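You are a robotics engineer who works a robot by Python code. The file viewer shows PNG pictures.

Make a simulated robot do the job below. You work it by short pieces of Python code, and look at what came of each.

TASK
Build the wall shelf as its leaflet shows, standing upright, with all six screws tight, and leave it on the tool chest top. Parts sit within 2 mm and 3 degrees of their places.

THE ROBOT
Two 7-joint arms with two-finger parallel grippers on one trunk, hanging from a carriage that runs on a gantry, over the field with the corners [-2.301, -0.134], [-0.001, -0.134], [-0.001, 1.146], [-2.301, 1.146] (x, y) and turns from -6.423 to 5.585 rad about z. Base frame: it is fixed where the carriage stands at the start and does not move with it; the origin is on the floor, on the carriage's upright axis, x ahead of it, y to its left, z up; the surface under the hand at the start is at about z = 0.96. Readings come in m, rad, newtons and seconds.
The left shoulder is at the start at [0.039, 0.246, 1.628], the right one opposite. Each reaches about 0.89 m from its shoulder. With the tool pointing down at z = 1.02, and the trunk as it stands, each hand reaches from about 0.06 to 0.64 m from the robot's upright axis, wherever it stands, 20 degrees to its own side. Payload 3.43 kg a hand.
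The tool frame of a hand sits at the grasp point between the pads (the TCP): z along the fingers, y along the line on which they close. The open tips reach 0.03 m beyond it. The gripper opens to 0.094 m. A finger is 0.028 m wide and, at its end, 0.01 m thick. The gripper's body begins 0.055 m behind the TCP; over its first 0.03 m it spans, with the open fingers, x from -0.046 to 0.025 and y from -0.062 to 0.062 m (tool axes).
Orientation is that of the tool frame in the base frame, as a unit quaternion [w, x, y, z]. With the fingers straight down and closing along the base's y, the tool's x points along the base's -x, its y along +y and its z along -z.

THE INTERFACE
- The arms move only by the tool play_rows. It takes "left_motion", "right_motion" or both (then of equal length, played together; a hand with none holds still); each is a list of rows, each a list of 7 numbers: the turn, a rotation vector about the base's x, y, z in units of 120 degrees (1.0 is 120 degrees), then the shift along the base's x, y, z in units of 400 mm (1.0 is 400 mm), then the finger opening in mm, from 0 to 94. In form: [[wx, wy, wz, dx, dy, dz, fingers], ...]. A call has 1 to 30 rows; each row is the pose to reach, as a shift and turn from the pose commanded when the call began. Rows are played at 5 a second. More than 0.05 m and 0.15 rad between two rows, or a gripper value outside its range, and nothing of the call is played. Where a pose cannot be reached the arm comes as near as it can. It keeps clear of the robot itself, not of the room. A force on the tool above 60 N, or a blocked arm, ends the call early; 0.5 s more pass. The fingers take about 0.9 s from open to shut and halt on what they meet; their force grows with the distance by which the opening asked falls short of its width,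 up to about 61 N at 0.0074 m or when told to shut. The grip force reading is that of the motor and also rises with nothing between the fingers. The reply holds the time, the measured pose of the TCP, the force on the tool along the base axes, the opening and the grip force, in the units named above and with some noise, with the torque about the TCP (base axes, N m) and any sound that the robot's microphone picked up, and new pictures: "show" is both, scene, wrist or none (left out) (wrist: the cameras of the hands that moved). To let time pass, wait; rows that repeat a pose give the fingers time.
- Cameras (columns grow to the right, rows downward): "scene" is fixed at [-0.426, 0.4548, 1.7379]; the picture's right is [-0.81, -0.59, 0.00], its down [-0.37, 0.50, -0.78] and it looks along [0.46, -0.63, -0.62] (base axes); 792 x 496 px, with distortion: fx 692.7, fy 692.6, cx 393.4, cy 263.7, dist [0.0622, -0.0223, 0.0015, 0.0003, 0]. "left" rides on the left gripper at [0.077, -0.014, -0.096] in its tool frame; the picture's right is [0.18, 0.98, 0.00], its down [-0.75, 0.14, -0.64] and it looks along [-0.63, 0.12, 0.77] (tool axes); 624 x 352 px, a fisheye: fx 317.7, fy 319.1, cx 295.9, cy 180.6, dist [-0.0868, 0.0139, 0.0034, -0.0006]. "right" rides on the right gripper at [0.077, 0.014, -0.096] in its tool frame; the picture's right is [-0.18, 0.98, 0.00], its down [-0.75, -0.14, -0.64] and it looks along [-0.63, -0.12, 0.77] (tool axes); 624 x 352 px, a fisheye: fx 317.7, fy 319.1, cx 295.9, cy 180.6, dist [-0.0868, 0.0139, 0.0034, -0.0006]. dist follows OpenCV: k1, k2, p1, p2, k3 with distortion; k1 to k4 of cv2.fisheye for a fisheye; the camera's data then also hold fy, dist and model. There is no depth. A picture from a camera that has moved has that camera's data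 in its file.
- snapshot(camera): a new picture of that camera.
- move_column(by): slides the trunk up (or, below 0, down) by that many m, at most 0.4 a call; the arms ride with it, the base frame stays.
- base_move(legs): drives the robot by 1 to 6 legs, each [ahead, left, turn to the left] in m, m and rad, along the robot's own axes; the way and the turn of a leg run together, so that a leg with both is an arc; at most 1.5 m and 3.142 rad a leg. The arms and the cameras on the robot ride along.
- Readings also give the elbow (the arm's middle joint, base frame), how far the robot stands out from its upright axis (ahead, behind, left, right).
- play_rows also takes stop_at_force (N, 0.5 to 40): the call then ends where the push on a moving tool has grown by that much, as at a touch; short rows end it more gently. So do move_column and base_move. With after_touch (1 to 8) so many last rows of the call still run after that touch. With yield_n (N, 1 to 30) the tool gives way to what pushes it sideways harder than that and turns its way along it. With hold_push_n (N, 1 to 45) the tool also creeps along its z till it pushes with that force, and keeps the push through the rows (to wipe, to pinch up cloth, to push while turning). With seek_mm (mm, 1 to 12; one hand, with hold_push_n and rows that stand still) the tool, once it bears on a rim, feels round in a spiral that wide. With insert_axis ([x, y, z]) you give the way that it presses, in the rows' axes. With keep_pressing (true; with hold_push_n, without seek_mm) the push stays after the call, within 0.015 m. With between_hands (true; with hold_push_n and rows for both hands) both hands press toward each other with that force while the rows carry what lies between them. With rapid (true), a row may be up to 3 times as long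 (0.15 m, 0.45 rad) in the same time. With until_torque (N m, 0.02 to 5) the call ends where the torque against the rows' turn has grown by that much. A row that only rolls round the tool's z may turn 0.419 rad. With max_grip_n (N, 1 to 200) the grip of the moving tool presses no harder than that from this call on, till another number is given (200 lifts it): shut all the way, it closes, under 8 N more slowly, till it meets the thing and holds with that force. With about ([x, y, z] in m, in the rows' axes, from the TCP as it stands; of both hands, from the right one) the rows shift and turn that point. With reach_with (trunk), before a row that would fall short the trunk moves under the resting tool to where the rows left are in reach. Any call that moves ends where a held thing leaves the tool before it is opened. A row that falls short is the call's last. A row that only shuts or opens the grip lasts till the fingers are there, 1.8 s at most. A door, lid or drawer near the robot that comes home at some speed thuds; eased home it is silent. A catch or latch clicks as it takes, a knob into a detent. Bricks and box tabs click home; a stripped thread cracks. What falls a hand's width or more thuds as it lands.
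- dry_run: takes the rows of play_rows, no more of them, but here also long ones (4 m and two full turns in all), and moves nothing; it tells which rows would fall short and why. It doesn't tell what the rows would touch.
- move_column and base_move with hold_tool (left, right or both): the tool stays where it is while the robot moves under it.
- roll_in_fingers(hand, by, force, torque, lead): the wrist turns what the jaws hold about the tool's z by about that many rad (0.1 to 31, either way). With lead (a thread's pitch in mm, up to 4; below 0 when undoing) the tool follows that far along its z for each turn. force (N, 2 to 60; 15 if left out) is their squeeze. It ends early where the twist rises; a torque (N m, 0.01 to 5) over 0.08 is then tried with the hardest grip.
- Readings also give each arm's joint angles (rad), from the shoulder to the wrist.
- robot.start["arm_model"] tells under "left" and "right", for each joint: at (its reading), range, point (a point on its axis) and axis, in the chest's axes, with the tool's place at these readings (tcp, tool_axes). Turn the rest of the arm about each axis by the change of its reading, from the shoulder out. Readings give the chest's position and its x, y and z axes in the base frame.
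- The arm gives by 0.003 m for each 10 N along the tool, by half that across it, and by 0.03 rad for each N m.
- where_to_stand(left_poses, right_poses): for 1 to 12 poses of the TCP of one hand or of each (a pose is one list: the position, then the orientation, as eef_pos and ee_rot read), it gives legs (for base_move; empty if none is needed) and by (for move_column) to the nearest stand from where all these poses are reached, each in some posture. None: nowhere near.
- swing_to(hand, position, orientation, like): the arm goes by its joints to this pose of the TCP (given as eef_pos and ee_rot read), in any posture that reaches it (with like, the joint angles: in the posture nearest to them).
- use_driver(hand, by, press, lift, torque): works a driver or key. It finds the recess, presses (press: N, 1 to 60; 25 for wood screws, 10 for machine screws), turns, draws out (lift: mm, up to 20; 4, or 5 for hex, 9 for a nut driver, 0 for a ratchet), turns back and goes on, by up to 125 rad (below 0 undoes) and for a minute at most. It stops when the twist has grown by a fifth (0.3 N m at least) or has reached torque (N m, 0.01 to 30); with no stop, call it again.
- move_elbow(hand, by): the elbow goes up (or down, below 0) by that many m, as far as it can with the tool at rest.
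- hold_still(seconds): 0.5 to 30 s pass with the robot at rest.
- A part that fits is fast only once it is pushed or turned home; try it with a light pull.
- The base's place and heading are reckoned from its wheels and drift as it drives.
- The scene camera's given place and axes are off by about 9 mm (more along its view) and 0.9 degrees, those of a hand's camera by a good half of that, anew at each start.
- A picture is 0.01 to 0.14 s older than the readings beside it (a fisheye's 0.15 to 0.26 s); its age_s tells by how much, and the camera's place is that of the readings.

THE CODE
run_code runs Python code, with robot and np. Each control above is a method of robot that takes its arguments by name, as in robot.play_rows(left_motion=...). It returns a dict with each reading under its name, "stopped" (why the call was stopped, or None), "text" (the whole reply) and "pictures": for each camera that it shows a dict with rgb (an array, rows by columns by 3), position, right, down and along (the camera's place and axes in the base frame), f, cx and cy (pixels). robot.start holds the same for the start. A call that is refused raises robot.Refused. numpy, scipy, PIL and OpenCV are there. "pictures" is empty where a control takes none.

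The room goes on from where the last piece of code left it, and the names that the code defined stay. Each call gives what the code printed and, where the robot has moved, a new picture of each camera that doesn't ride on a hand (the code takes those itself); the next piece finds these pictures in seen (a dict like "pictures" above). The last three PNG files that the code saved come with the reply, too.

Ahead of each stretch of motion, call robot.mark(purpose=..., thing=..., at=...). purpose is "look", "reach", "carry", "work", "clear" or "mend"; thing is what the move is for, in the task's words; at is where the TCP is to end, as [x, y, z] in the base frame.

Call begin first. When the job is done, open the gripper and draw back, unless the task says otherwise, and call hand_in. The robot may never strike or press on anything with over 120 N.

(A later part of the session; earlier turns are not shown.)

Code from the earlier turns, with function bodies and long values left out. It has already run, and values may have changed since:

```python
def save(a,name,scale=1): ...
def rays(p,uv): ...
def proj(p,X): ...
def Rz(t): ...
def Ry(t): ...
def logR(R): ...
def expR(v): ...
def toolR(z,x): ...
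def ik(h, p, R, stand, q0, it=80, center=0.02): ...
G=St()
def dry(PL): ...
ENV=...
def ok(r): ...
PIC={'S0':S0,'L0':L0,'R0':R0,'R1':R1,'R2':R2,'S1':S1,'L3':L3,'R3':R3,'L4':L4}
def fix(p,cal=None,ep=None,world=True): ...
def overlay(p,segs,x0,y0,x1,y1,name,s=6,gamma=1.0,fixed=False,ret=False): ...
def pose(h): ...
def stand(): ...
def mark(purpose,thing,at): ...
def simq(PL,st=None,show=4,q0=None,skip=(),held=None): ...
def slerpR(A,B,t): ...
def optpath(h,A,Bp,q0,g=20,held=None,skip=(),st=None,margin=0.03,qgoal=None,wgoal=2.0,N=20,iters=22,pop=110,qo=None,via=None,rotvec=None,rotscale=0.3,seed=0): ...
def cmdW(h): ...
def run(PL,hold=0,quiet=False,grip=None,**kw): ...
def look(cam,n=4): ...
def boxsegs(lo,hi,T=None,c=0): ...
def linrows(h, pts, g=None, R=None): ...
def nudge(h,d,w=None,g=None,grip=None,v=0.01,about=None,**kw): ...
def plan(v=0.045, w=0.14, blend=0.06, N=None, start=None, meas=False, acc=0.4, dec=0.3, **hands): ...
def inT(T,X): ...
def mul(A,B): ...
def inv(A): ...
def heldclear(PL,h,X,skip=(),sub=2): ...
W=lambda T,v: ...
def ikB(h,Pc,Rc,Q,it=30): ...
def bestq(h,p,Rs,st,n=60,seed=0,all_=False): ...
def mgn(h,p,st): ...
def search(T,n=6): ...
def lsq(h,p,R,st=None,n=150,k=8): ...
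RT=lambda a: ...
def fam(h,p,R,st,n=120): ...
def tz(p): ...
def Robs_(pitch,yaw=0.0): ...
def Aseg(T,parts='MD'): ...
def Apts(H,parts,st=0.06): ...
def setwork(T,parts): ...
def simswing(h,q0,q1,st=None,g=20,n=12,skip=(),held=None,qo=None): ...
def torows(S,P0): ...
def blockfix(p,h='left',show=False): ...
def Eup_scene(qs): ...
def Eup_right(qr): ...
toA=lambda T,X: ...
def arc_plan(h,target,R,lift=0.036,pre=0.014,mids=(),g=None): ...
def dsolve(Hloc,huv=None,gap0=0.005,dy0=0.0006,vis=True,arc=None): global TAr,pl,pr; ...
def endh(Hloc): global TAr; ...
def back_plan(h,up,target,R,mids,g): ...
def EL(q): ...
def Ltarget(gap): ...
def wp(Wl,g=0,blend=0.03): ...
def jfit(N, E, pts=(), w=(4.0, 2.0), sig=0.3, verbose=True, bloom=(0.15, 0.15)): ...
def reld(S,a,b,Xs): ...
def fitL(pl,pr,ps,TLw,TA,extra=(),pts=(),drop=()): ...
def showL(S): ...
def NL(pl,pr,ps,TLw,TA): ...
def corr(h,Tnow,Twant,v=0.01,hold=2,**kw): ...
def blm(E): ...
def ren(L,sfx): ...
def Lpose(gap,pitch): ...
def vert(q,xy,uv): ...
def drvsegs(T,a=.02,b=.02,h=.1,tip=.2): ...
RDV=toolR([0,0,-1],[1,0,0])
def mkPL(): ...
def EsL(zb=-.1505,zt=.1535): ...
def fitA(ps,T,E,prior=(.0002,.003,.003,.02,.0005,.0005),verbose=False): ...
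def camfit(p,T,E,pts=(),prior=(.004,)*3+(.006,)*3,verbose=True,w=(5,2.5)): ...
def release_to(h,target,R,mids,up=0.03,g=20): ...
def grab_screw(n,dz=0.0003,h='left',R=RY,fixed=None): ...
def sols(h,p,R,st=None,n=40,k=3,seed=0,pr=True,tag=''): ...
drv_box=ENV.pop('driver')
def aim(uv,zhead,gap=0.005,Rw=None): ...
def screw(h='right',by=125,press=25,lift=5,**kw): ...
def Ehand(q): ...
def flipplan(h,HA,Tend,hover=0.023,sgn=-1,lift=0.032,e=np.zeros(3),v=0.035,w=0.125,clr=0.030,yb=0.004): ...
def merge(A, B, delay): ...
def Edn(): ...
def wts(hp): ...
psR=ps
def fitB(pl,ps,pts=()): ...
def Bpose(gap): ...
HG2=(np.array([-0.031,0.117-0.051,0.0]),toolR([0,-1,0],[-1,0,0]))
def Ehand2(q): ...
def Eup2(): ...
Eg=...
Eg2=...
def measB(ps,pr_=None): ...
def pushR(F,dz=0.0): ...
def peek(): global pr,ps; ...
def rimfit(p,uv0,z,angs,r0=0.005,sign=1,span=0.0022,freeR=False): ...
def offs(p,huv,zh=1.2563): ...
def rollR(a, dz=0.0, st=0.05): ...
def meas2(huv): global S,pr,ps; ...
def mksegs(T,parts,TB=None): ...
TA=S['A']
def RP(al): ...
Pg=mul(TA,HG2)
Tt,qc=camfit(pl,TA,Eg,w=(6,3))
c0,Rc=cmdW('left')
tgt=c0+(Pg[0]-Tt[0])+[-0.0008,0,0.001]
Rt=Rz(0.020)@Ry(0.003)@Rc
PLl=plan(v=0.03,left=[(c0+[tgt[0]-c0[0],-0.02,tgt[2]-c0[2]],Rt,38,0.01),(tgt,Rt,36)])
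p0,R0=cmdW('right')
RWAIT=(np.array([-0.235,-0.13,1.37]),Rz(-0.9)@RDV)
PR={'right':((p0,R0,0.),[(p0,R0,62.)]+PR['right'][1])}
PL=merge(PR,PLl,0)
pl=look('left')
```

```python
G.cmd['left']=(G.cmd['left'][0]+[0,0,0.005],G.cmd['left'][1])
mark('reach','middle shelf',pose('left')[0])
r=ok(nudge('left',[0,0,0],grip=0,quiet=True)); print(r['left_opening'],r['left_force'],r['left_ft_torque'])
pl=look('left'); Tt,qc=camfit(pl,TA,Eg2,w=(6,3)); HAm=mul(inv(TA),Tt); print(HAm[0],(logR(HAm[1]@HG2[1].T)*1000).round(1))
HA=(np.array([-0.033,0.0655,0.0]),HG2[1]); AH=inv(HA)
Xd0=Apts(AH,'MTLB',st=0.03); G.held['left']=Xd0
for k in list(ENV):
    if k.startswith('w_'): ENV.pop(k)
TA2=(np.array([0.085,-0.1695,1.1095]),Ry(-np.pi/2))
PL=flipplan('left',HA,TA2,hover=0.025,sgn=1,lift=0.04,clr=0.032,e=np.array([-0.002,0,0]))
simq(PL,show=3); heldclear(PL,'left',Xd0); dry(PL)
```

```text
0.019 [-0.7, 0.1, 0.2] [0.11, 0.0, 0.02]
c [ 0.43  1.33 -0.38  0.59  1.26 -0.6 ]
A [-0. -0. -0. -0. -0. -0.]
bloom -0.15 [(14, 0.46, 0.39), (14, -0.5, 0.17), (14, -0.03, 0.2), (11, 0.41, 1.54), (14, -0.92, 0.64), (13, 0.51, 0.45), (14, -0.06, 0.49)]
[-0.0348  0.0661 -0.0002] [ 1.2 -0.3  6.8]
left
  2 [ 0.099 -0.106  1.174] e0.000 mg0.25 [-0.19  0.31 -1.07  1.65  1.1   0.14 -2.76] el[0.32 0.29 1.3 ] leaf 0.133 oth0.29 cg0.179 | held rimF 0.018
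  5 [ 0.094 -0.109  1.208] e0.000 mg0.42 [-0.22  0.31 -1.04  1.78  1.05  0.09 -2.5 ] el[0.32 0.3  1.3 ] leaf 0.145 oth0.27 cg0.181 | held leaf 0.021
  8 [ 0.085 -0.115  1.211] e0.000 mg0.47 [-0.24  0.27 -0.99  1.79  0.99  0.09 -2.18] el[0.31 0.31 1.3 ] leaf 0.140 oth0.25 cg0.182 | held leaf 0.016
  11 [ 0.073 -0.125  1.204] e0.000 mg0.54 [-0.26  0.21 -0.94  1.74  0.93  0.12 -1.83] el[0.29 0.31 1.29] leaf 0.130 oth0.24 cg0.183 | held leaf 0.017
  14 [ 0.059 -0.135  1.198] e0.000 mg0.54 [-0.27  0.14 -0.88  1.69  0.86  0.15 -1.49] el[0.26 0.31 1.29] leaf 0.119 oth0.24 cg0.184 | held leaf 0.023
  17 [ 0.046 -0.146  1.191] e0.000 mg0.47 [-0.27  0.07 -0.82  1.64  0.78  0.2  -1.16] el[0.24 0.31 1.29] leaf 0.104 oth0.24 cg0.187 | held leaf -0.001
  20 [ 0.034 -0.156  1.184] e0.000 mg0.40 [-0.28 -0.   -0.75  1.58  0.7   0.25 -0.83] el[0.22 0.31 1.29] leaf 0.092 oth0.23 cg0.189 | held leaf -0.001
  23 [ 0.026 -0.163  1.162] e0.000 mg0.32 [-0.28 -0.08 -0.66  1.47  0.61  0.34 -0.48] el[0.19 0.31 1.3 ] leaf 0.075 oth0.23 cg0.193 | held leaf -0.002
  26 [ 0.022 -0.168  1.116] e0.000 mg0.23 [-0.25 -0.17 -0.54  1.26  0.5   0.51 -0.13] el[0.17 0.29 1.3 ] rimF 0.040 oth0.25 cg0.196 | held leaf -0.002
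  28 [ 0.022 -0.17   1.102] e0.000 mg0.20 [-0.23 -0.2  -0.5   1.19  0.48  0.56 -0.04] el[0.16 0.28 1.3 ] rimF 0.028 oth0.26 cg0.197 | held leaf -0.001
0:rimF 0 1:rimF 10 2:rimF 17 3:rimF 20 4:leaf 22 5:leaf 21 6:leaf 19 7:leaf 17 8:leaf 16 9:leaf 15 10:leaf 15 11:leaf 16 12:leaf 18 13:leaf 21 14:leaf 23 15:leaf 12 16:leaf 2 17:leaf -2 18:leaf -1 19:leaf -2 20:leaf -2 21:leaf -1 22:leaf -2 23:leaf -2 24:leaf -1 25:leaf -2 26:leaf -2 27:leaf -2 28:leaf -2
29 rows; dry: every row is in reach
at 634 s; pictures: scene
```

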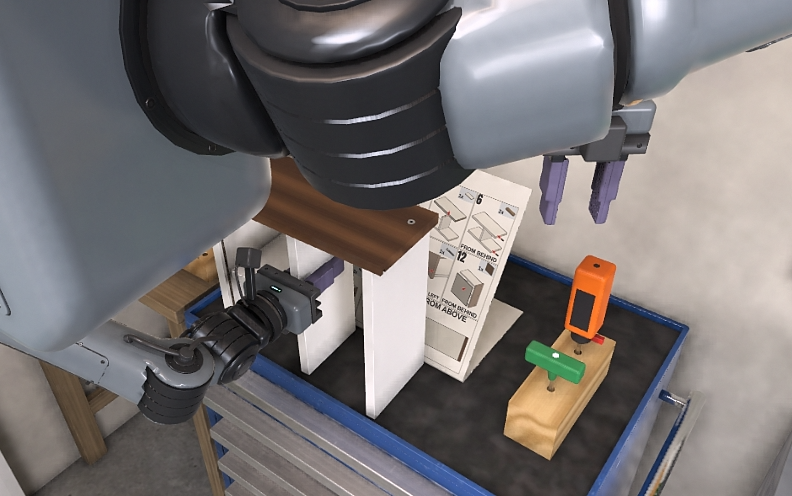

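```python
HA=(np.array([-0.034,0.0658,0.0]),HG2[1]); AH=inv(HA); Xd0=Apts(AH,'MTLB',st=0.03); G.held['left']=Xd0
PL=flipplan('left',AH,TA2,hover=0.025,sgn=1,lift=0.04,clr=0.032,e=np.array([-0.002,0,0]))
simq(PL,show=3); heldclear(PL,'left',Xd0); dry(PL)
```

```text
left
  2 [ 0.1   -0.105  1.175] e0.000 mg0.25 [-0.19  0.31 -1.08  1.65  1.1   0.14 -2.76] el[0.32 0.29 1.3 ] leaf 0.133 oth0.29 cg0.179 | held rimF 0.018
  5 [ 0.099 -0.104  1.209] e0.000 mg0.41 [-0.23  0.33 -1.04  1.8   1.06  0.09 -2.5 ] el[0.32 0.3  1.3 ] leaf 0.150 oth0.27 cg0.181 | held rimF 0.024
  8 [ 0.097 -0.103  1.212] e0.000 mg0.46 [-0.27  0.31 -0.99  1.82  1.01  0.1  -2.17] el[0.32 0.32 1.3 ] leaf 0.152 oth0.27 cg0.182 | held leaf 0.026
  11 [ 0.095 -0.102  1.205] e0.000 mg0.51 [-0.31  0.29 -0.94  1.81  0.95  0.13 -1.81] el[0.31 0.33 1.3 ] leaf 0.150 oth0.27 cg0.183 | held leaf 0.036
  14 [ 0.093 -0.101  1.198] e0.000 mg0.57 [-0.34  0.25 -0.89  1.79  0.89  0.17 -1.46] el[0.3  0.34 1.3 ] leaf 0.148 oth0.28 cg0.185 | held leaf 0.052
  17 [ 0.091 -0.101  1.191] e0.000 mg0.62 [-0.37  0.22 -0.84  1.77  0.83  0.21 -1.1 ] el[0.29 0.34 1.3 ] leaf 0.143 oth0.29 cg0.187 | held leaf 0.033
  20 [ 0.089 -0.101  1.183] e0.000 mg0.58 [-0.4   0.18 -0.78  1.74  0.76  0.26 -0.75] el[0.28 0.35 1.31] rimF 0.125 oth0.29 cg0.190 | held rimF 0.024
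  23 [ 0.088 -0.101  1.161] e0.000 mg0.53 [-0.42  0.13 -0.71  1.66  0.68  0.34 -0.38] el[0.26 0.36 1.31] rimF 0.089 oth0.29 cg0.193 | held rimF 0.022
  26 [ 0.087 -0.103  1.115] e0.000 mg0.44 [-0.4   0.04 -0.61  1.46  0.6   0.49 -0.01] el[0.23 0.35 1.3 ] rimF 0.041 oth0.31 cg0.196 | held rimF 0.016
  28 [ 0.087 -0.104  1.1  ] e0.000 mg0.41 [-0.39  0.01 -0.58  1.4   0.57  0.53  0.09] el[0.22 0.34 1.3 ] rimF 0.029 oth0.32 cg0.196 | held rimF 0.015
0:rimF 1 1:rimF 9 2:rimF 16 3:rimF 20 4:rimF 22 5:rimF 23 6:rimF 23 7:rimF 24 8:rimF 25 9:leaf 27 10:leaf 30 11:leaf 34 12:leaf 39 13:leaf 46 14:leaf 52 15:leaf 45 16:leaf 38 17:leaf 33 18:leaf 29 19:rimF 26 20:rimF 24 21:rimF 23 22:rimF 23 23:rimF 22 24:rimF 22 25:rimF 20 26:rimF 16 27:rimF 15 28:rimF 15
29 rows; dry: every row is in reach
at 634 s; pictures: scene
```

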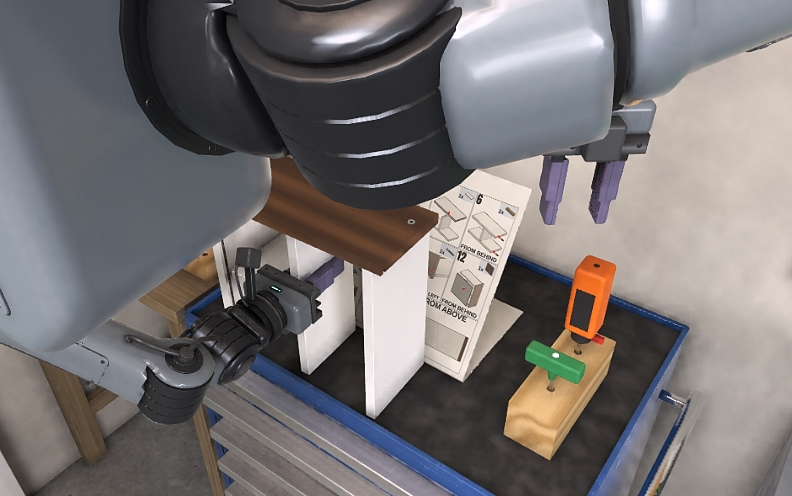

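```python
TA2=(np.array([0.085,-0.1705,1.1095]),Ry(-np.pi/2))
PL=flipplan('left',AH,TA2,hover=0.025,sgn=1,lift=0.04,clr=0.032,e=np.array([-0.002,0,0]))
mark('carry','wall shelf',mul(TA2,HA)[0])
r=ok(run(PL,hold=1)); ps=look('scene'); pl=look('left')
Tn=mul(pose('left'),AH); print(Tn[0],(logR(Tn[1]@TA2[1].T)*1000).round(1))
overlay(ps,mksegs(Tn,'MDTLB'),200,140,500,440,'a.png',s=3.2)
```

```text
t 640.8 stopped: None
  > left joints allow a turn about the tool's z of: [3.665, -1.222]
  > stops so far: 1
  left p [0.0839, -0.1038, 1.0992] F [-1.3, 0.2, -14.6] T [0.1, -0.09, 0.03] open 0.019 gf 61.1 q [-0.386, -0.005, -0.572, 1.391, 0.562, 0.532, 0.061] el [0.2186, 0.3407, 1.3014]
  pose left [ 0.0836 -0.1029  1.0996] err [ -3.4   1.8  -0.9   8.5 -12.8   0.9]
[ 0.0832 -0.169   1.133 ] [  8.5 -12.8   0.9]
at 641 s; pictures: scene, a.png
```

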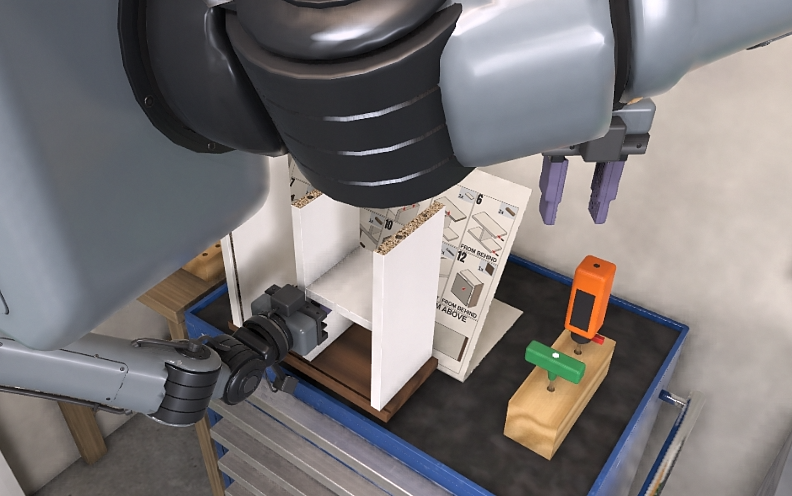

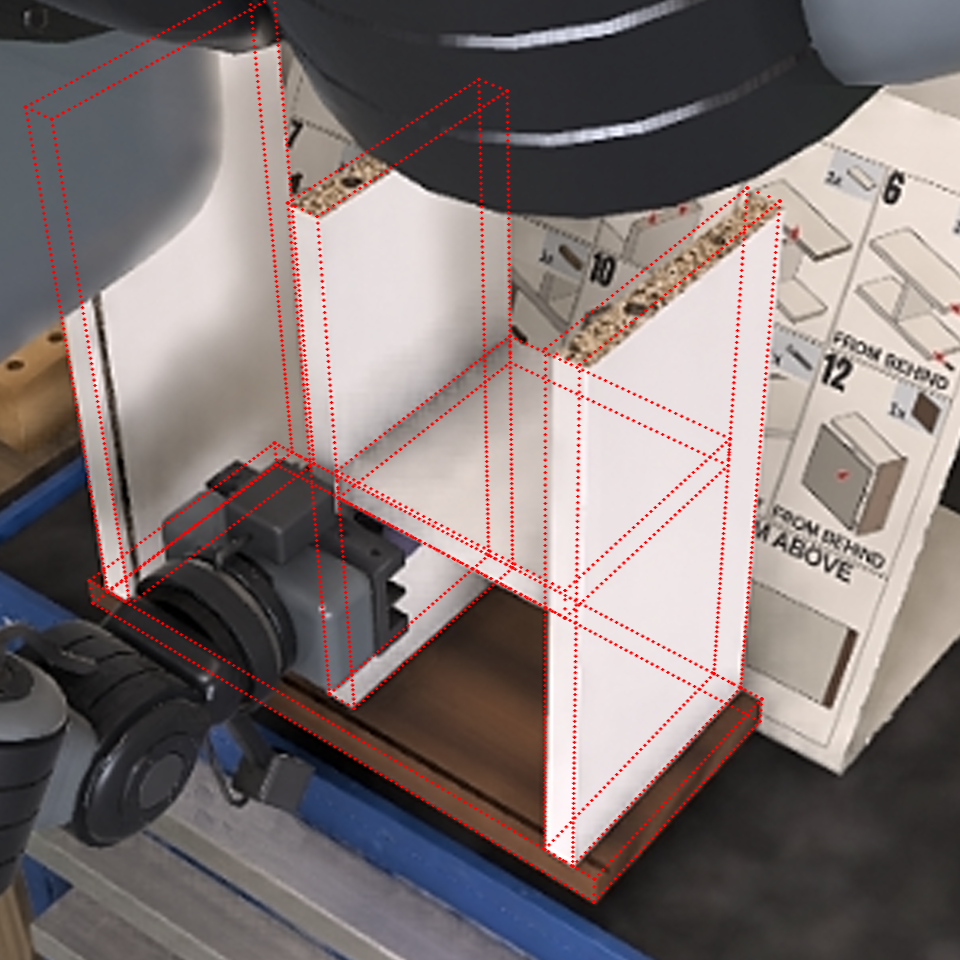

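```python
Tf=fitA(ps,Tn,Edn(),prior=(.001,.002,.002,.01,.01,.01),verbose=True); print(Tf[0],(logR(Tf[1]@TA2[1].T)*1000).round(1))
low=W(Tf,[[-.15,0,-.15],[-.15,.13,-.15],[-.15,0,.153],[-.15,.13,.153]]); print(low)
```

```text
s [ 0. -0. -0.  0.  0.  0.]
A [  0.84   1.36   2.09   6.92 -13.44   4.48]
bloom 0.07 [(14, 0.17, 0.13), (14, -0.08, 0.16), (14, -0.01, 0.2), (14, -0.4, 0.18), (13, -0.01, 0.3), (14, -0.2, 0.08), (14, 0.26, 0.13), (14, -0.11, 0.05)]
[ 0.0815 -0.1672  1.135 ] [  4.  -26.3   7.7]
Traceback (most recent call last):
  File "code356", line 2, in <module>
    low=W(Tf,[[-.15,0,-.15],[-.15,.13,-.15],[-.15,0,.153],[-.15,.13,.153]]); print(low)
  File "code134", line 12, in <lambda>
    W=lambda T,v:T[0]+T[1]@np.array(v,float)
                      ~~~~^~~~~~~~~~~~~~~~~~
ValueError: matmul: Input operand 1 has a mismatch in its core dimension 0, with gufunc signature (n?,k),(k,m?)->(n?,m?) (size 4 is different from 3)
at 641 s; pictures: none, as the robot has not moved
```

```python
c0,Rc=cmdW('left'); R1=expR(np.array([-0.005,0.021,-0.005]))@Rc
mark('carry','wall shelf',mul(TA2,HA)[0])
r=ok(run(linrows('left',[(c0+[0.001,-0.0035,-0.010],0.005),(c0+[0.001,-0.0035,-0.021],0.006),(c0+[0.001,-0.0035,-0.0295],0.003)],R=R1),hold=2)); ps=look('scene')
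```

```text
t 642.9 stopped: None
  > left_mean force: [0.24, 4.09, -1.07]
  > right_mean force: [-0.32, 0.12, -0.07]
  > left joints allow a turn about the tool's z of: [3.84, -1.047]
  > stops so far: 1
  left p [0.0841, -0.1075, 1.0746] F [-0.1, 4.0, 0.0] T [-0.18, -0.55, 0.62] open 0.019 gf 60.7 q [-0.339, -0.044, -0.538, 1.251, 0.548, 0.62, 0.115] el [0.2049, 0.3246, 1.2993]
  pose left [ 0.0839 -0.1069  1.0746] err [ -4.1   1.3   3.6   1.2 -14.2   3.6]
at 643 s; pictures: scene
```

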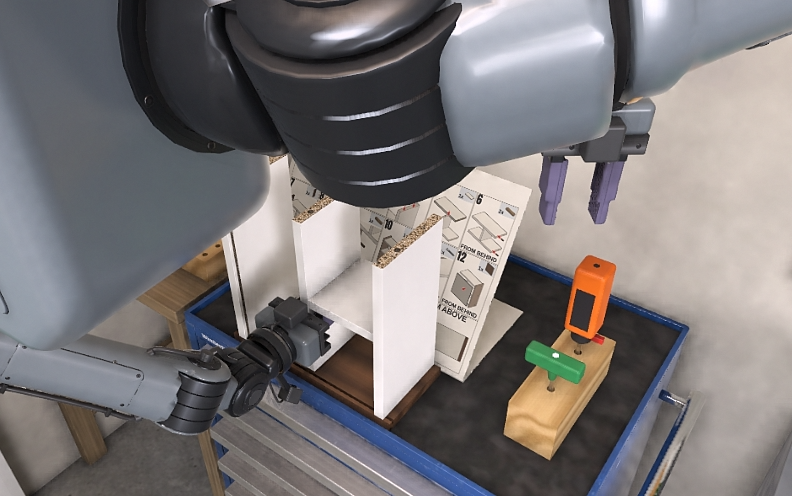

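```python
Tf=fitA(ps,TA2,Edn(),verbose=True); print(Tf[0],(logR(Tf[1]@TA2[1].T)*1000).round(1))
for v in [[-.15,0,-.15],[-.15,.13,-.15],[-.15,0,.153],[-.15,.13,.153]]: print(W(Tf,v))
a=np.clip(ps['rgb'],0,255); b=np.clip(psR['rgb'],0,255)
x0,y0,x1,y1=430,150,560,400
im=np.hstack([a[y0:y1,x0:x1],b[y0:y1,x0:x1],np.clip(np.abs(a-b)[y0:y1,x0:x1]*3,0,255)]); save(im,'a.png',3)
pl=look('left'); save(pl['rgb'],'b.png',1.5)
```

```text
s [ 0.  0. -0.  0.  0.  0.]
A [ 0.02 -1.58  2.24  6.91 -2.31  0.13]
bloom -0.03 [(14, 0.08, 0.13), (14, 0.14, 0.09), (14, 0.04, 0.12), (13, -0.07, 0.37), (13, -0.42, 0.21), (14, -0.38, 0.09), (14, 0.52, 0.07), (14, -0.17, 0.21)]
[ 0.0832 -0.1716  1.1097] [-0.1 -2.3  6.9]
[ 0.2335 -0.1706  0.96  ]
[ 0.2326 -0.0406  0.96  ]
[-0.0695 -0.1727  0.9593]
[-0.0704 -0.0427  0.9593]
at 643 s; pictures: a.png, b.png
```

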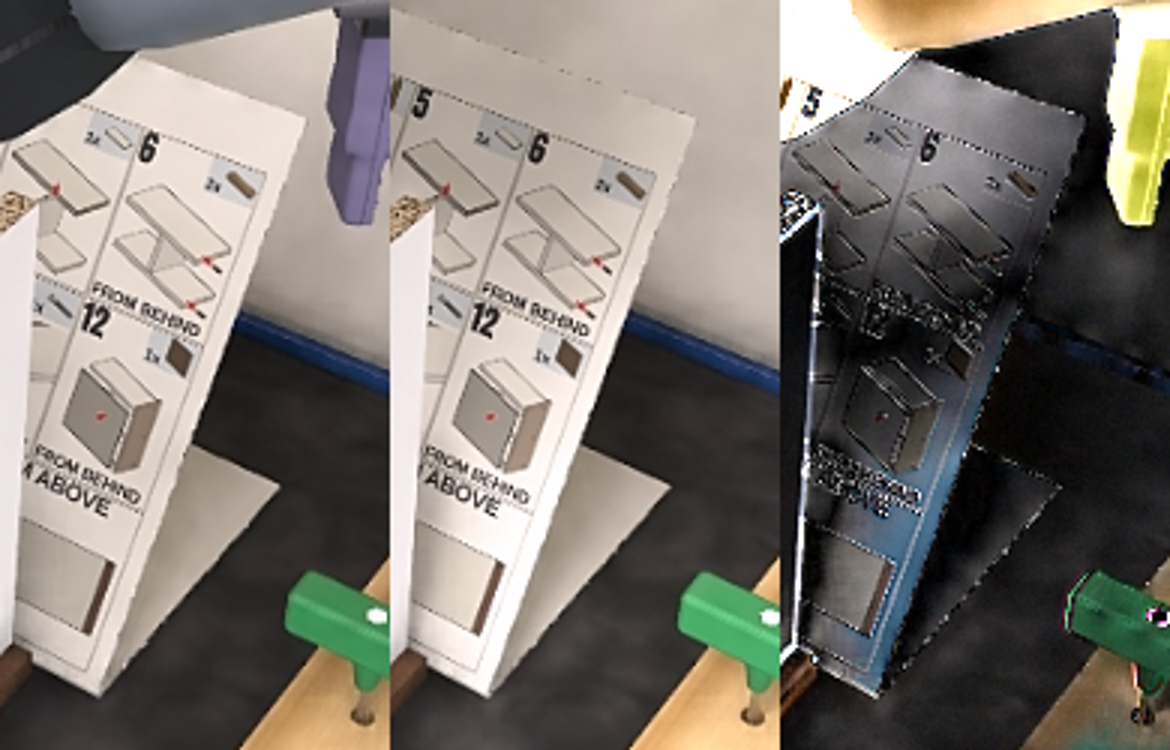

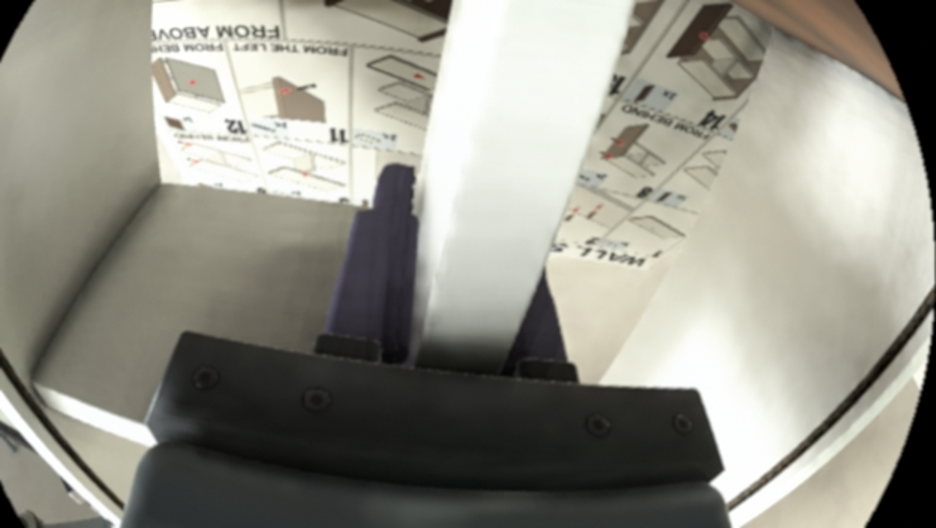

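```python
TA=(np.array([Tf[0][0],Tf[0][1],1.1095]),Rz(0.007)@Ry(-np.pi/2)); setwork(TA,'MDTLB'); G.held['left']=None
AL=0.45; ZT=1.40; dzT=stand()[3]-ZT
PPg=(np.array([0.8495,-0.083-0.020,1.095+0.065]),RP(AL)); PPpre=(PPg[0]-0.085*RP(AL)[:,2],RP(AL))
stL=(stand()[0],stand()[1],stand()[2],ZT)
s1=sols('left',*PPg,st=stL,n=30,tag='grip'); s2=sols('left',*PPpre,st=stL,n=30,tag='pre'); s3=sols('left',PPg[0]+[0,0.0,0.06],PPg[1],st=stL,n=30,tag='lift')
# insertion poses (work yawed)
TY=(np.array([0.07,-0.0415,1.1095]),Rz(np.pi)@Ry(-np.pi/2))
RIn=toolR([-np.sin(AL),0,-np.cos(AL)],[np.cos(AL),0,-np.sin(AL)])
for z in (1.515,1.38,1.23):
    sols('left',[0.07+0.065,-0.164,z],RIn,n=30,tag='ins %.2f'%z)
Rt0=toolR([0,0,-1],[0,-1,0])
for R_,t in ((Rt0,'start'),(Rz(-np.pi)@Rt0,'end')):
    sols('right',[0.083,-0.1085,1.21],R_,n=30,tag='yaw '+t)
```

```text
grip  mg0.87 [ 0.84  1.63 -1.62  0.91  0.45  0.72 -1.3 ] el[0.58 0.25 1.39] | mg0.81 [-0.22  1.63 -0.73  0.85  0.66  0.67 -1.12] el[0.58 0.24 1.39] | mg0.62 [-0.34  1.32  0.51  0.79 -0.81  0.62 -2.38] el[0.57 0.25 1.32] 
pre  mg0.75 [ 0.72  1.81 -1.68  1.03  0.69  0.72 -1.15] el[0.58 0.29 1.44] | mg0.67 [ 1.44  1.9  -1.86  1.12 -0.07  0.81 -1.73] el[0.57 0.34 1.4 ] | mg0.62 [ 1.96  1.92 -1.95  1.04 -0.67  0.72 -2.19] el[0.57 0.33 1.36] 
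lift  mg0.82 [ 1.3   1.75 -1.66  1.04 -0.13  0.75 -1.69] el[0.58 0.29 1.4 ] | mg0.82 [ 0.75  1.75 -1.37  1.03  0.23  0.74 -1.4 ] el[0.58 0.27 1.43] | mg0.68 [-0.16  1.77 -0.89  0.9   0.79  0.62 -0.94] el[0.58 0.23 1.44] 
ins 1.51  mg0.28 [ 1.97  0.82 -1.66  2.01 -1.19  0.49  1.3 ] el[0.48 0.02 1.72] | mg0.18 [ 2.5   0.65 -2.39  2.06 -0.57  0.64  1.49] el[0.44 0.06 1.84] | mg0.17 [-0.81  2.39  0.99  2.04 -0.81  0.6   1.41] el[0.46 0.05 1.8 ] 
ins 1.38  mg0.44 [ 1.72  0.83 -1.77  2.01 -1.03  0.23  1.19] el[0.48 0.   1.66] | mg0.11 [ 1.32  0.81 -1.25  1.97 -1.36  0.1   1.1 ] el[0.48 0.   1.57] | mg0.08 [-0.98  2.48  0.76  2.05 -0.54  0.35  1.35] el[0.44 0.   1.76] 
ins 1.23  mg0.65 [ 1.45  0.75 -1.91  1.84 -0.8   0.05  0.98] el[ 0.47 -0.01  1.58] | mg0.35 [ 1.08  0.77 -1.39  1.79 -1.12 -0.09  0.84] el[0.47 0.02 1.51] | mg0.04 [ 0.74  0.65 -0.89  1.74 -1.43 -0.28  0.72] el[0.44 0.04 1.43] 
yaw start  mg0.21 [ 1.71 -0.19 -2.23  1.6  -0.88  0.12  0.26] el[-0.14 -0.11  1.65] | mg0.06 [ 1.29 -0.02 -1.72  1.48 -1.41 -0.27 -0.02] el[-0.2  -0.11  1.53] | mg0.04 [ 0.11 -0.34 -0.46  1.62 -0.7  -1.96 -1.92] el[-0.12  0.16  1.32] 
yaw end  mg0.00 [ 1.55 -0.1  -2.04  1.56 -1.11 -0.02 -3.  ] el[-0.17 -0.12  1.6 ] | mg0.00 [ 1.93 -0.4  -2.52  1.65 -0.47  0.26 -2.63] el[-0.09 -0.07  1.71] | mg0.00 [ 0.1  -0.4  -0.37  1.59 -0.91 -2.    1.35] el[-0.1   0.16  1.32]
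at 643 s; pictures: none, as the robot has not moved
```

```python
HT=(np.array([0.135-0.035,0.063,0.0]),None)
pT=W(TA,HT[0]); RtA=Rz(0.007)@Rt0; HT=mul(inv(TA),(pT,RtA)); ATl=inv(HT); XT=Apts(ATl,'MTLB',st=0.03)
TY=(np.array([0.02,-0.0412,1.1095]),Rz(np.pi)@Ry(-np.pi/2)); pE,RE=mul(TY,HT); print(pT,pE)
def yawplan(p0,R0,pE,RE,lift=0.040,hover=0.026,sgn=1):
    tot=logR(RE@(Rz(sgn*np.pi)@R0).T); Wl=[(p0+[0,0.001,lift*0.65],R0,0,0.008,0.02)]
    for a in np.linspace(0,1,15)[1:]:
        th=a*np.pi; R=expR(tot*a)@Rz(sgn*th)@R0; X=XT@R.T; s=3*a*a-2*a**3
        p=p0+(pE-p0)*s; p[2]=p0[2]+lift if a<1 else pE[2]+hover
        if a<1: p[1]=max(p[1],-0.166-X[:,1].min())
        Wl.append((p,R,0,0.03))
    ys=np.array([w[0][1] for w in Wl])
    for it in range(60): ys[1:-1]=np.maximum(ys[1:-1],(ys[:-2]+ys[2:])/2)
    for w,y in zip(Wl,ys): w[0][1]=y
    return plan(v=0.035,w=0.125,start={'right':(p0,R0,0.)},right=Wl)
PY=yawplan(pT,RtA,pE,RE)
ENVs={k:ENV.pop(k) for k in list(ENV) if k.startswith('w_')}
qL=s2[0][1]
simq(PY,show=2,q0={'right':[1.71,-0.19,-2.23,1.6,-0.88,0.12,0.26],'left':qL},held={'right':XT}); heldclear(PY,'right',XT); ENV.update(ENVs)
print([ (j['range']) for j in robot.start['arm_model']['right']['joints']] if 'joints' in robot.start['arm_model']['right'] else robot.start['arm_model']['right'].keys())
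```

```text
[ 0.0827 -0.1086  1.2095] [ 0.02   -0.1042  1.2095]
right
  1 [ 0.083 -0.102  1.238] e0.000 mg0.23 [ 1.77 -0.17 -2.19  1.67 -0.9   0.14  0.27] el[-0.15 -0.11  1.67] leaf 0.157 oth0.30 cg0.188 | held leaf 0.016
  3 [ 0.081 -0.066  1.249] e0.000 mg0.21 [ 1.82 -0.19 -2.18  1.79 -0.89  0.11  0.16] el[-0.14 -0.1   1.69] leaf 0.192 oth0.27 cg0.187 | held leaf 0.026
  5 [ 0.078 -0.037  1.25 ] e0.000 mg0.18 [ 1.85 -0.22 -2.18  1.87 -0.85  0.08  0.01] el[-0.13 -0.1   1.7 ] leaf 0.220 oth0.26 cg0.187 | held leaf 0.026
  7 [ 0.074 -0.016  1.25 ] e0.000 mg0.15 [ 1.88 -0.25 -2.19  1.93 -0.82  0.06 -0.17] el[-0.13 -0.09  1.71] leaf 0.246 oth0.25 cg0.186 | held leaf 0.026
  9 [ 0.068 -0.004  1.25 ] e0.000 mg0.13 [ 1.92 -0.27 -2.21  1.97 -0.78  0.05 -0.36] el[-0.12 -0.09  1.72] rimF 0.250 oth0.24 cg0.185 | held leaf 0.026
  11 [ 0.061 -0.001  1.25 ] e0.000 mg0.12 [ 1.95 -0.28 -2.23  2.   -0.73  0.05 -0.58] el[-0.12 -0.08  1.73] rimF 0.250 oth0.24 cg0.185 | held leaf 0.027
  13 [ 0.054 -0.     1.25 ] e0.000 mg0.11 [ 1.98 -0.29 -2.26  2.03 -0.69  0.05 -0.81] el[-0.11 -0.08  1.73] rimF 0.250 oth0.24 cg0.185 | held rimF 0.030
  15 [0.047 0.    1.25 ] e0.000 mg0.10 [ 2.01 -0.3  -2.29  2.05 -0.64  0.04 -1.04] el[-0.11 -0.07  1.74] rimF 0.250 oth0.24 cg0.185 | held rimF 0.030
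  17 [0.04  0.001 1.25 ] e0.000 mg0.09 [ 2.04 -0.31 -2.32  2.07 -0.59  0.04 -1.27] el[-0.11 -0.07  1.75] rimF 0.250 oth0.24 cg0.184 | held leaf 0.026
  19 [ 0.033 -0.004  1.25 ] e0.000 mg0.08 [ 2.07 -0.32 -2.35  2.08 -0.54  0.04 -1.52] el[-0.11 -0.06  1.76] rimF 0.250 oth0.25 cg0.184 | held leaf 0.026
  21 [ 0.028 -0.019  1.25 ] e0.000 mg0.08 [ 2.1  -0.32 -2.4   2.07 -0.48  0.06 -1.78] el[-0.11 -0.06  1.77] leaf 0.242 oth0.26 cg0.183 | held leaf 0.026
  23 [ 0.023 -0.041  1.25 ] e0.000 mg0.08 [ 2.12 -0.33 -2.46  2.04 -0.42  0.1  -2.06] el[-0.11 -0.06  1.77] leaf 0.228 oth0.27 cg0.182 | held leaf 0.026
  25 [ 0.021 -0.073  1.247] e0.000 mg0.03 [ 2.13 -0.34 -2.53  1.97 -0.35  0.16 -2.35] el[-0.11 -0.06  1.77] leaf 0.202 oth0.29 cg0.180 | held leaf 0.024
  27 [ 0.02  -0.1    1.237] e0.003 mg0.00 [ 2.08 -0.31 -2.57  1.88 -0.36  0.19 -2.59] el[-0.11 -0.07  1.76] leaf 0.177 oth0.30 cg0.178 | held rimF 0.017
  28 [ 0.02  -0.104  1.236] e0.001 mg0.00 [ 2.07 -0.3  -2.57  1.87 -0.37  0.19 -2.63] el[-0.12 -0.07  1.75] leaf 0.172 oth0.31 cg0.177 | held leaf 0.016
0:rimF 4 1:rimF 10 2:leaf 19 3:leaf 23 4:leaf 26 5:leaf 26 6:leaf 26 7:leaf 26 8:leaf 26 9:leaf 26 10:leaf 26 11:leaf 26 12:leaf 28 13:rimF 30 14:rimF 29 15:rimF 30 16:leaf 28 17:leaf 26 18:leaf 26 19:leaf 26 20:leaf 26 21:leaf 26 22:leaf 26 23:leaf 26 24:leaf 26 25:leaf 24 26:leaf 19 27:leaf 16 28:leaf 15
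dict_keys(['at', 'range', 'point', 'axis', 'slides', 'tcp', 'tool_axes'])
at 643 s; pictures: none, as the robot has not moved
```

```python
print(robot.start['arm_model']['right']['range'])
TY=(np.array([0.015,-0.0412,1.1095]),Rz(np.pi)@Ry(-np.pi/2)); pE,RE=mul(TY,HT)
def yawplan(p0,R0,pE,RE,lift=0.040,hover=0.026,sgn=1):
    tot=logR(RE@(Rz(sgn*np.pi)@R0).T); Wl=[(p0+[0,0.001,lift*0.65],R0,0,0.008,0.02)]
    for a in np.linspace(0,1,15)[1:]:
        th=a*np.pi; R=expR(tot*a)@Rz(sgn*th)@R0; X=XT@R.T; s=3*a*a-2*a**3; b=min(1,a/0.4); sx=3*b*b-2*b**3
        p=p0+(pE-p0)*s; p[0]=p0[0]+(pE[0]-p0[0])*sx-0.03*np.sin(np.pi*a)**2; p[2]=p0[2]+lift if a<1 else pE[2]+hover
        if a<1: p[1]=max(p[1],-0.168-X[:,1].min())
        Wl.append((p,R,0,0.03))
    ys=np.array([w[0][1] for w in Wl])
    for it in range(60): ys[1:-1]=np.maximum(ys[1:-1],(ys[:-2]+ys[2:])/2)
    for w,y in zip(Wl,ys): w[0][1]=y
    return plan(v=0.035,w=0.125,start={'right':(p0,R0,0.)},right=Wl)
PY=yawplan(pT,RtA,pE,RE)
hovT=pT+[0,0,0.085]
PR=plan(right=[(np.array([-0.08,-0.12,1.36]),slerpR(cmdW('right')[1],RtA,0.6),40,0.08),(hovT+[-0.01,0,0.03],RtA,40,0.03),(hovT,RtA,40)])
full={'right':(PR['right'][0],PR['right'][1][::3]+[(hovT,RtA,40),(pT,RtA,40)]+PY['right'][1][::2]+[PY['right'][1][-1]])}; dry(full)
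p0,R0=cmdW('left'); A0=(p0+[0,0.105,0.008],R0); q0=ik('left',A0[0],A0[1],stand(),np.array(G.r['left_joint angles']),30,0.0)[0]
Bp=(PPpre[0]+[0,0,dzT],PPpre[1]); w=logR(Bp[1]@R0.T); print(w)
for rv in (w,w-2*np.pi*w/np.linalg.norm(w)):
    Wl=optpath('left',A0,Bp,q0,g=30,via=[0,0.05,0],qgoal=s2[0][1],rotvec=rv,iters=20); print(rv)
```

```text
[[-1.15192, 2.96706], [-0.40143, 2.56563], [-2.56563, 2.56563], [0.03491, 2.51327], [-1.46608, 1.46608], [-2.00713, 2.00713], [-3.00197, 3.00197]]
22 rows; dry: every row is in reach
[0.0149 3.0452 0.689 ]
opt cost 83.42 min clear 0.052 q end [ 0.48  1.38  0.52  0.05 -1.47  0.13  3.  ]
[0.0149 3.0452 0.689 ]
opt cost 8.66 min clear 0.036 q end [ 0.67  1.81 -1.66  1.02  0.73  0.71 -1.12]
[-0.0151 -3.083  -0.6975]
at 643 s; pictures: scene
```

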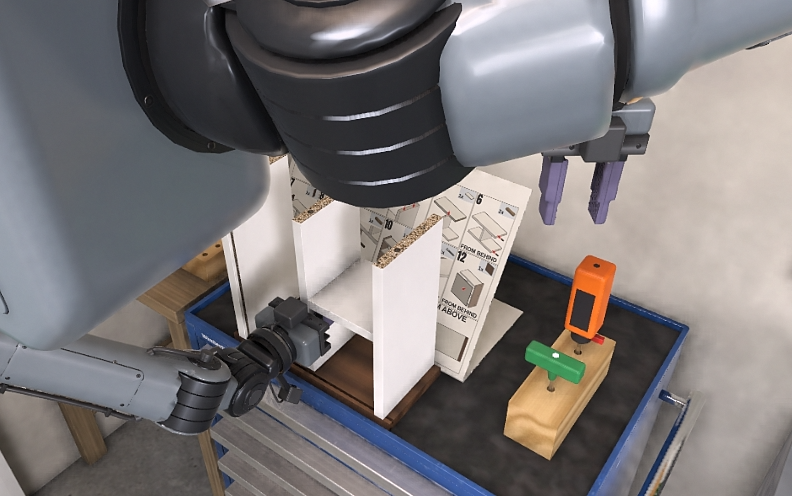

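```python
PLl=plan(start={'left':(p0,R0,36.)},left=[(A0[0],R0,36,0.02,0.035)]+wp(Wl,30)); PLl={'left':((p0,R0,0.),[(p0,R0,36.)]+PLl['left'][1])}
PL=merge(PLl,PR,len(PLl['left'][1])-len(PR['right'][1])); simq(PL,show=3); dry(PL)
```

```text
left
  2 [ 0.088 -0.066  1.074] e0.000 mg0.39 [-0.43 -0.01 -0.55  1.31  0.56  0.66  0.13] el[0.21 0.36 1.31] w_M 0.002 oth0.35 cg0.197 
  5 [0.119 0.012 1.07 ] e0.000 mg0.54 [-0.55  0.13 -0.59  1.35  0.58  0.81  0.1 ] el[0.26 0.4  1.33] w_M 0.037 oth0.38 cg0.197 
  8 [0.198 0.037 1.054] e0.000 mg0.65 [-0.5   0.39 -0.62  1.25  0.57  1.    0.01] el[0.35 0.38 1.33] w_B 0.037 oth0.38 cg0.197 
  11 [0.289 0.036 1.053] e0.000 mg0.75 [-0.4   0.64 -0.7   1.15  0.56  1.12 -0.11] el[0.42 0.34 1.36] w_B 0.068 oth0.38 cg0.196 
  14 [0.392 0.012 1.067] e0.000 mg0.81 [-0.24  0.9  -0.84  1.06  0.52  1.2  -0.25] el[0.49 0.29 1.4 ] table 0.062 oth0.38 cg0.194 
  17 [ 0.505 -0.026  1.105] e0.000 mg0.77 [ 0.07  1.14 -1.13  0.97  0.41  1.24 -0.42] el[0.54 0.23 1.46] block 0.089 oth0.38 cg0.193 
  20 [ 0.612 -0.047  1.178] e0.000 mg0.85 [ 0.41  1.4  -1.45  1.02  0.3   1.16 -0.64] el[0.57 0.22 1.55] back 0.073 oth0.38 cg0.192 
  23 [ 0.697 -0.044  1.263] e0.000 mg0.94 [ 0.52  1.62 -1.51  1.13  0.32  1.01 -0.87] el[0.58 0.25 1.62] back 0.082 oth0.38 cg0.190 
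  26 [ 0.771 -0.036  1.34 ] e0.000 mg0.81 [ 0.56  1.76 -1.56  1.13  0.54  0.87 -0.98] el[0.58 0.27 1.65] back 0.090 oth0.33 cg0.190 
  29 [ 0.835 -0.028  1.408] e0.000 mg0.76 [ 0.63  1.8  -1.63  1.05  0.71  0.73 -1.08] el[0.58 0.29 1.66] back 0.147 oth0.27 cg0.189 
  31 [ 0.85  -0.026  1.424] e0.000 mg0.72 [ 0.65  1.8  -1.65  1.01  0.75  0.7  -1.1 ] el[0.58 0.29 1.66] back 0.166 oth0.27 cg0.189 
right
  2 [-0.235 -0.13   1.37 ] e0.000 mg0.16 [ 1.99  0.9  -2.05  2.22 -1.3   0.12 -0.92] el[-0.49 -0.01  1.71] w_T 0.170 oth0.35 cg0.186 
  5 [-0.235 -0.13   1.37 ] e0.000 mg0.16 [ 1.99  0.9  -2.05  2.22 -1.3   0.12 -0.92] el[-0.49 -0.01  1.71] w_T 0.170 oth0.38 cg0.186 
  8 [-0.235 -0.13   1.37 ] e0.000 mg0.16 [ 1.99  0.9  -2.05  2.22 -1.3   0.12 -0.92] el[-0.49 -0.01  1.71] w_T 0.170 oth0.38 cg0.186 
  11 [-0.235 -0.13   1.37 ] e0.000 mg0.16 [ 1.99  0.9  -2.05  2.22 -1.3   0.12 -0.92] el[-0.49 -0.01  1.71] w_T 0.170 oth0.38 cg0.186 
  14 [-0.235 -0.13   1.37 ] e0.000 mg0.16 [ 1.99  0.9  -2.05  2.22 -1.3   0.12 -0.92] el[-0.49 -0.01  1.71] w_T 0.170 oth0.38 cg0.186 
  17 [-0.235 -0.13   1.37 ] e0.000 mg0.16 [ 1.99  0.9  -2.05  2.22 -1.3   0.12 -0.92] el[-0.49 -0.01  1.71] w_T 0.170 oth0.38 cg0.186 
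  20 [-0.235 -0.13   1.37 ] e0.000 mg0.16 [ 1.99  0.9  -2.05  2.22 -1.3   0.12 -0.92] el[-0.49 -0.01  1.71] w_T 0.170 oth0.38 cg0.186 
  23 [-0.156 -0.125  1.365] e0.000 mg0.20 [ 1.93  0.67 -1.98  2.19 -1.26  0.12 -0.51] el[-0.42 -0.06  1.71] w_T 0.108 oth0.38 cg0.187 
  26 [-0.033 -0.116  1.349] e0.000 mg0.22 [ 1.83  0.31 -1.89  2.01 -1.25  0.12 -0.03] el[-0.31 -0.11  1.7 ] w_T 0.072 oth0.36 cg0.188 
  29 [ 0.073 -0.109  1.318] e0.000 mg0.22 [ 1.73 -0.01 -1.87  1.74 -1.25  0.11  0.2 ] el[-0.2  -0.12  1.67] w_M 0.041 oth0.31 cg0.187 
  31 [ 0.083 -0.109  1.294] e0.000 mg0.24 [ 1.69 -0.05 -1.9   1.68 -1.22  0.08  0.2 ] el[-0.19 -0.12  1.66] w_M 0.021 oth0.31 cg0.186 
32 rows; dry: every row is in reach
at 643 s; pictures: scene
```

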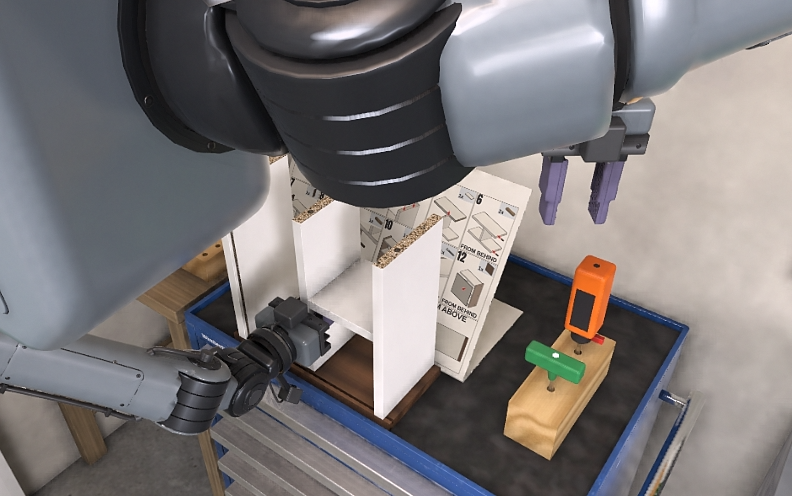

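```python
Xq=np.array([[0.85,0.1,1.2],[0.85,0.25,1.3],[0.9,0.15,1.0],[0.9,0.2,0.5]])
cands=[]
for k,v in list(globals().items())+list(PIC.items()):
    if isinstance(v,dict) and 'rgb' in v and v.get('cam') in('left','right') and 'tool' in v:
        try:
            q=fix(v); d=Xq-q['position']; c=(d@q['along'])/np.linalg.norm(d,axis=1); uv=proj(q,Xq)
            ins=(c>0.45)&(uv[:,0]>0)&(uv[:,0]<624)&(uv[:,1]>0)&(uv[:,1]<260)
            if ins.sum()>=1: cands.append((int(ins.sum()),k,q['position'].round(2),v))
        except Exception as e: pass
cands.sort(key=lambda c:-c[0]); print([(c[0],c[1],c[2]) for c in cands[:14]])
sg=[(a,b,0) for a,b,*_ in boxsegs([0.78,-0.03,1.1],[0.92,0.3,1.5])]
for c,n in zip(cands[:3],'abc'): overlay(c[3],sg,0,0,624,352,n+'.png',s=1.5)
```

```text
[(4, 'R3', array([-0.16,  0.  ,  1.22])), (4, 'R7', array([-0.16,  0.  ,  1.22])), (4, 'R8', array([-0.16,  0.  ,  1.22])), (4, 'R9', array([-0.16,  0.  ,  1.22])), (4, 'R12', array([-0.16,  0.  ,  1.22])), (4, 'R13', array([-0.16,  0.  ,  1.22])), (4, 'R14', array([-0.16,  0.  ,  1.22])), (4, 'R15', array([-0.16,  0.  ,  1.22])), (4, 'R16', array([-0.16,  0.  ,  1.22])), (4, 'R17', array([-0.16,  0.  ,  1.22])), (4, 'R18', array([-0.16,  0.  ,  1.22])), (4, 'R19', array([-0.16,  0.  ,  1.22])), (4, 'R20', array([-0.16,  0.  ,  1.22])), (4, 'R21', array([-0.16,  0.  ,  1.22]))]
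at 643 s; pictures: a.png, b.png, c.png
```

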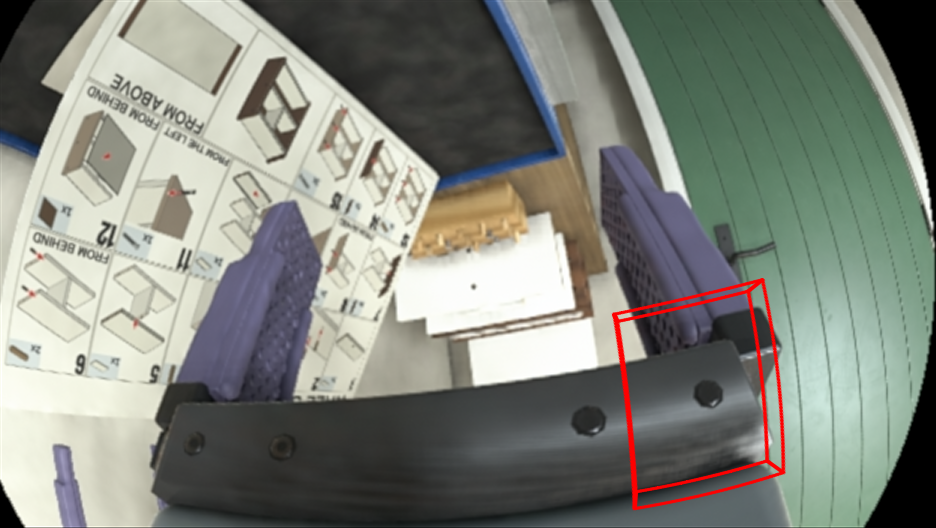

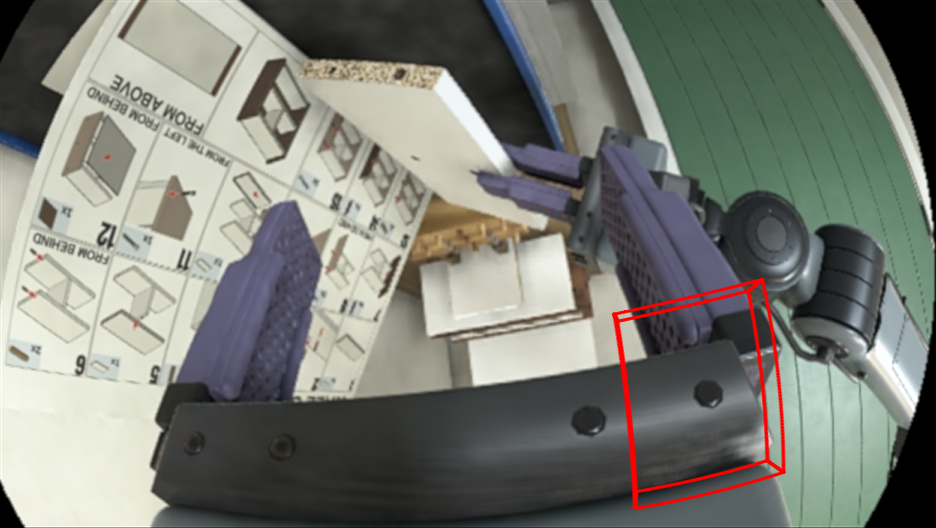

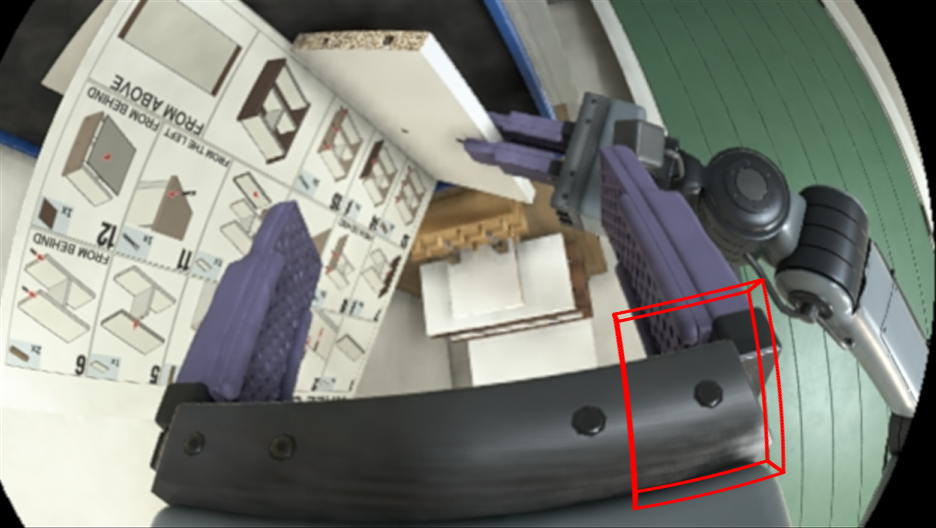

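```python
seenp=[]; out=[]
for k,v in list(globals().items())+list(PIC.items()):
    if isinstance(v,dict) and 'rgb' in v and v.get('cam') in('left','right') and 'tool' in v:
        a=np.clip(v['rgb'],0,255); m=(a[...,1]>a[...,0]*1.2)&(a[...,1]>a[...,2]*1.1)&(a[...,1]>50)
        q=fix(v); vv,uu=np.nonzero(m[::4,::4]); 
        if len(uu)<30: continue
        d=rays(q,np.c_[uu*4,vv*4].astype(float)); n=int((d[:,0]>0.3).sum())
        if n>60 and all(np.linalg.norm(q['position']-p_)>0.08 or q['along']@a_<0.9 for p_,a_ in seenp): seenp.append((q['position'],q['along'])); out.append((k,v)); print(k,n,q['position'].round(2),q['along'].round(2))
ims=[np.clip(v['rgb'],0,255) for k,v in out[:6]]
while len(ims)<6: ims.append(np.zeros_like(ims[0]))
save(np.vstack([np.hstack(ims[i:i+2]) for i in (0,2,4)]),'a.png')
```

```text
L0 1686 [ 0.45 -0.02  1.38] [ 0.63  0.11 -0.77]
q 514 [-0.31 -0.04  1.23] [ 0.86 -0.44  0.24]
R2 1628 [ 0.16 -0.16  1.22] [ 0.39  0.88 -0.27]
R3 1905 [-0.16  0.    1.22] [ 0.89 -0.36 -0.27]
L7 80 [0.09 0.03 1.12] [ 0.63 -0.6  -0.48]
qt 690 [-0.02 -0.22  1.42] [-0.12  0.63 -0.77]
R35 1815 [ 0.07 -0.1   1.22] [ 0.79 -0.12 -0.6 ]
pr7 696 [-0.34 -0.15  1.23] [ 0.86 -0.44  0.24]
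R1 875 [ 0.35 -0.37  1.27] [ 0.88 -0.12 -0.46]
at 643 s; pictures: a.png
```

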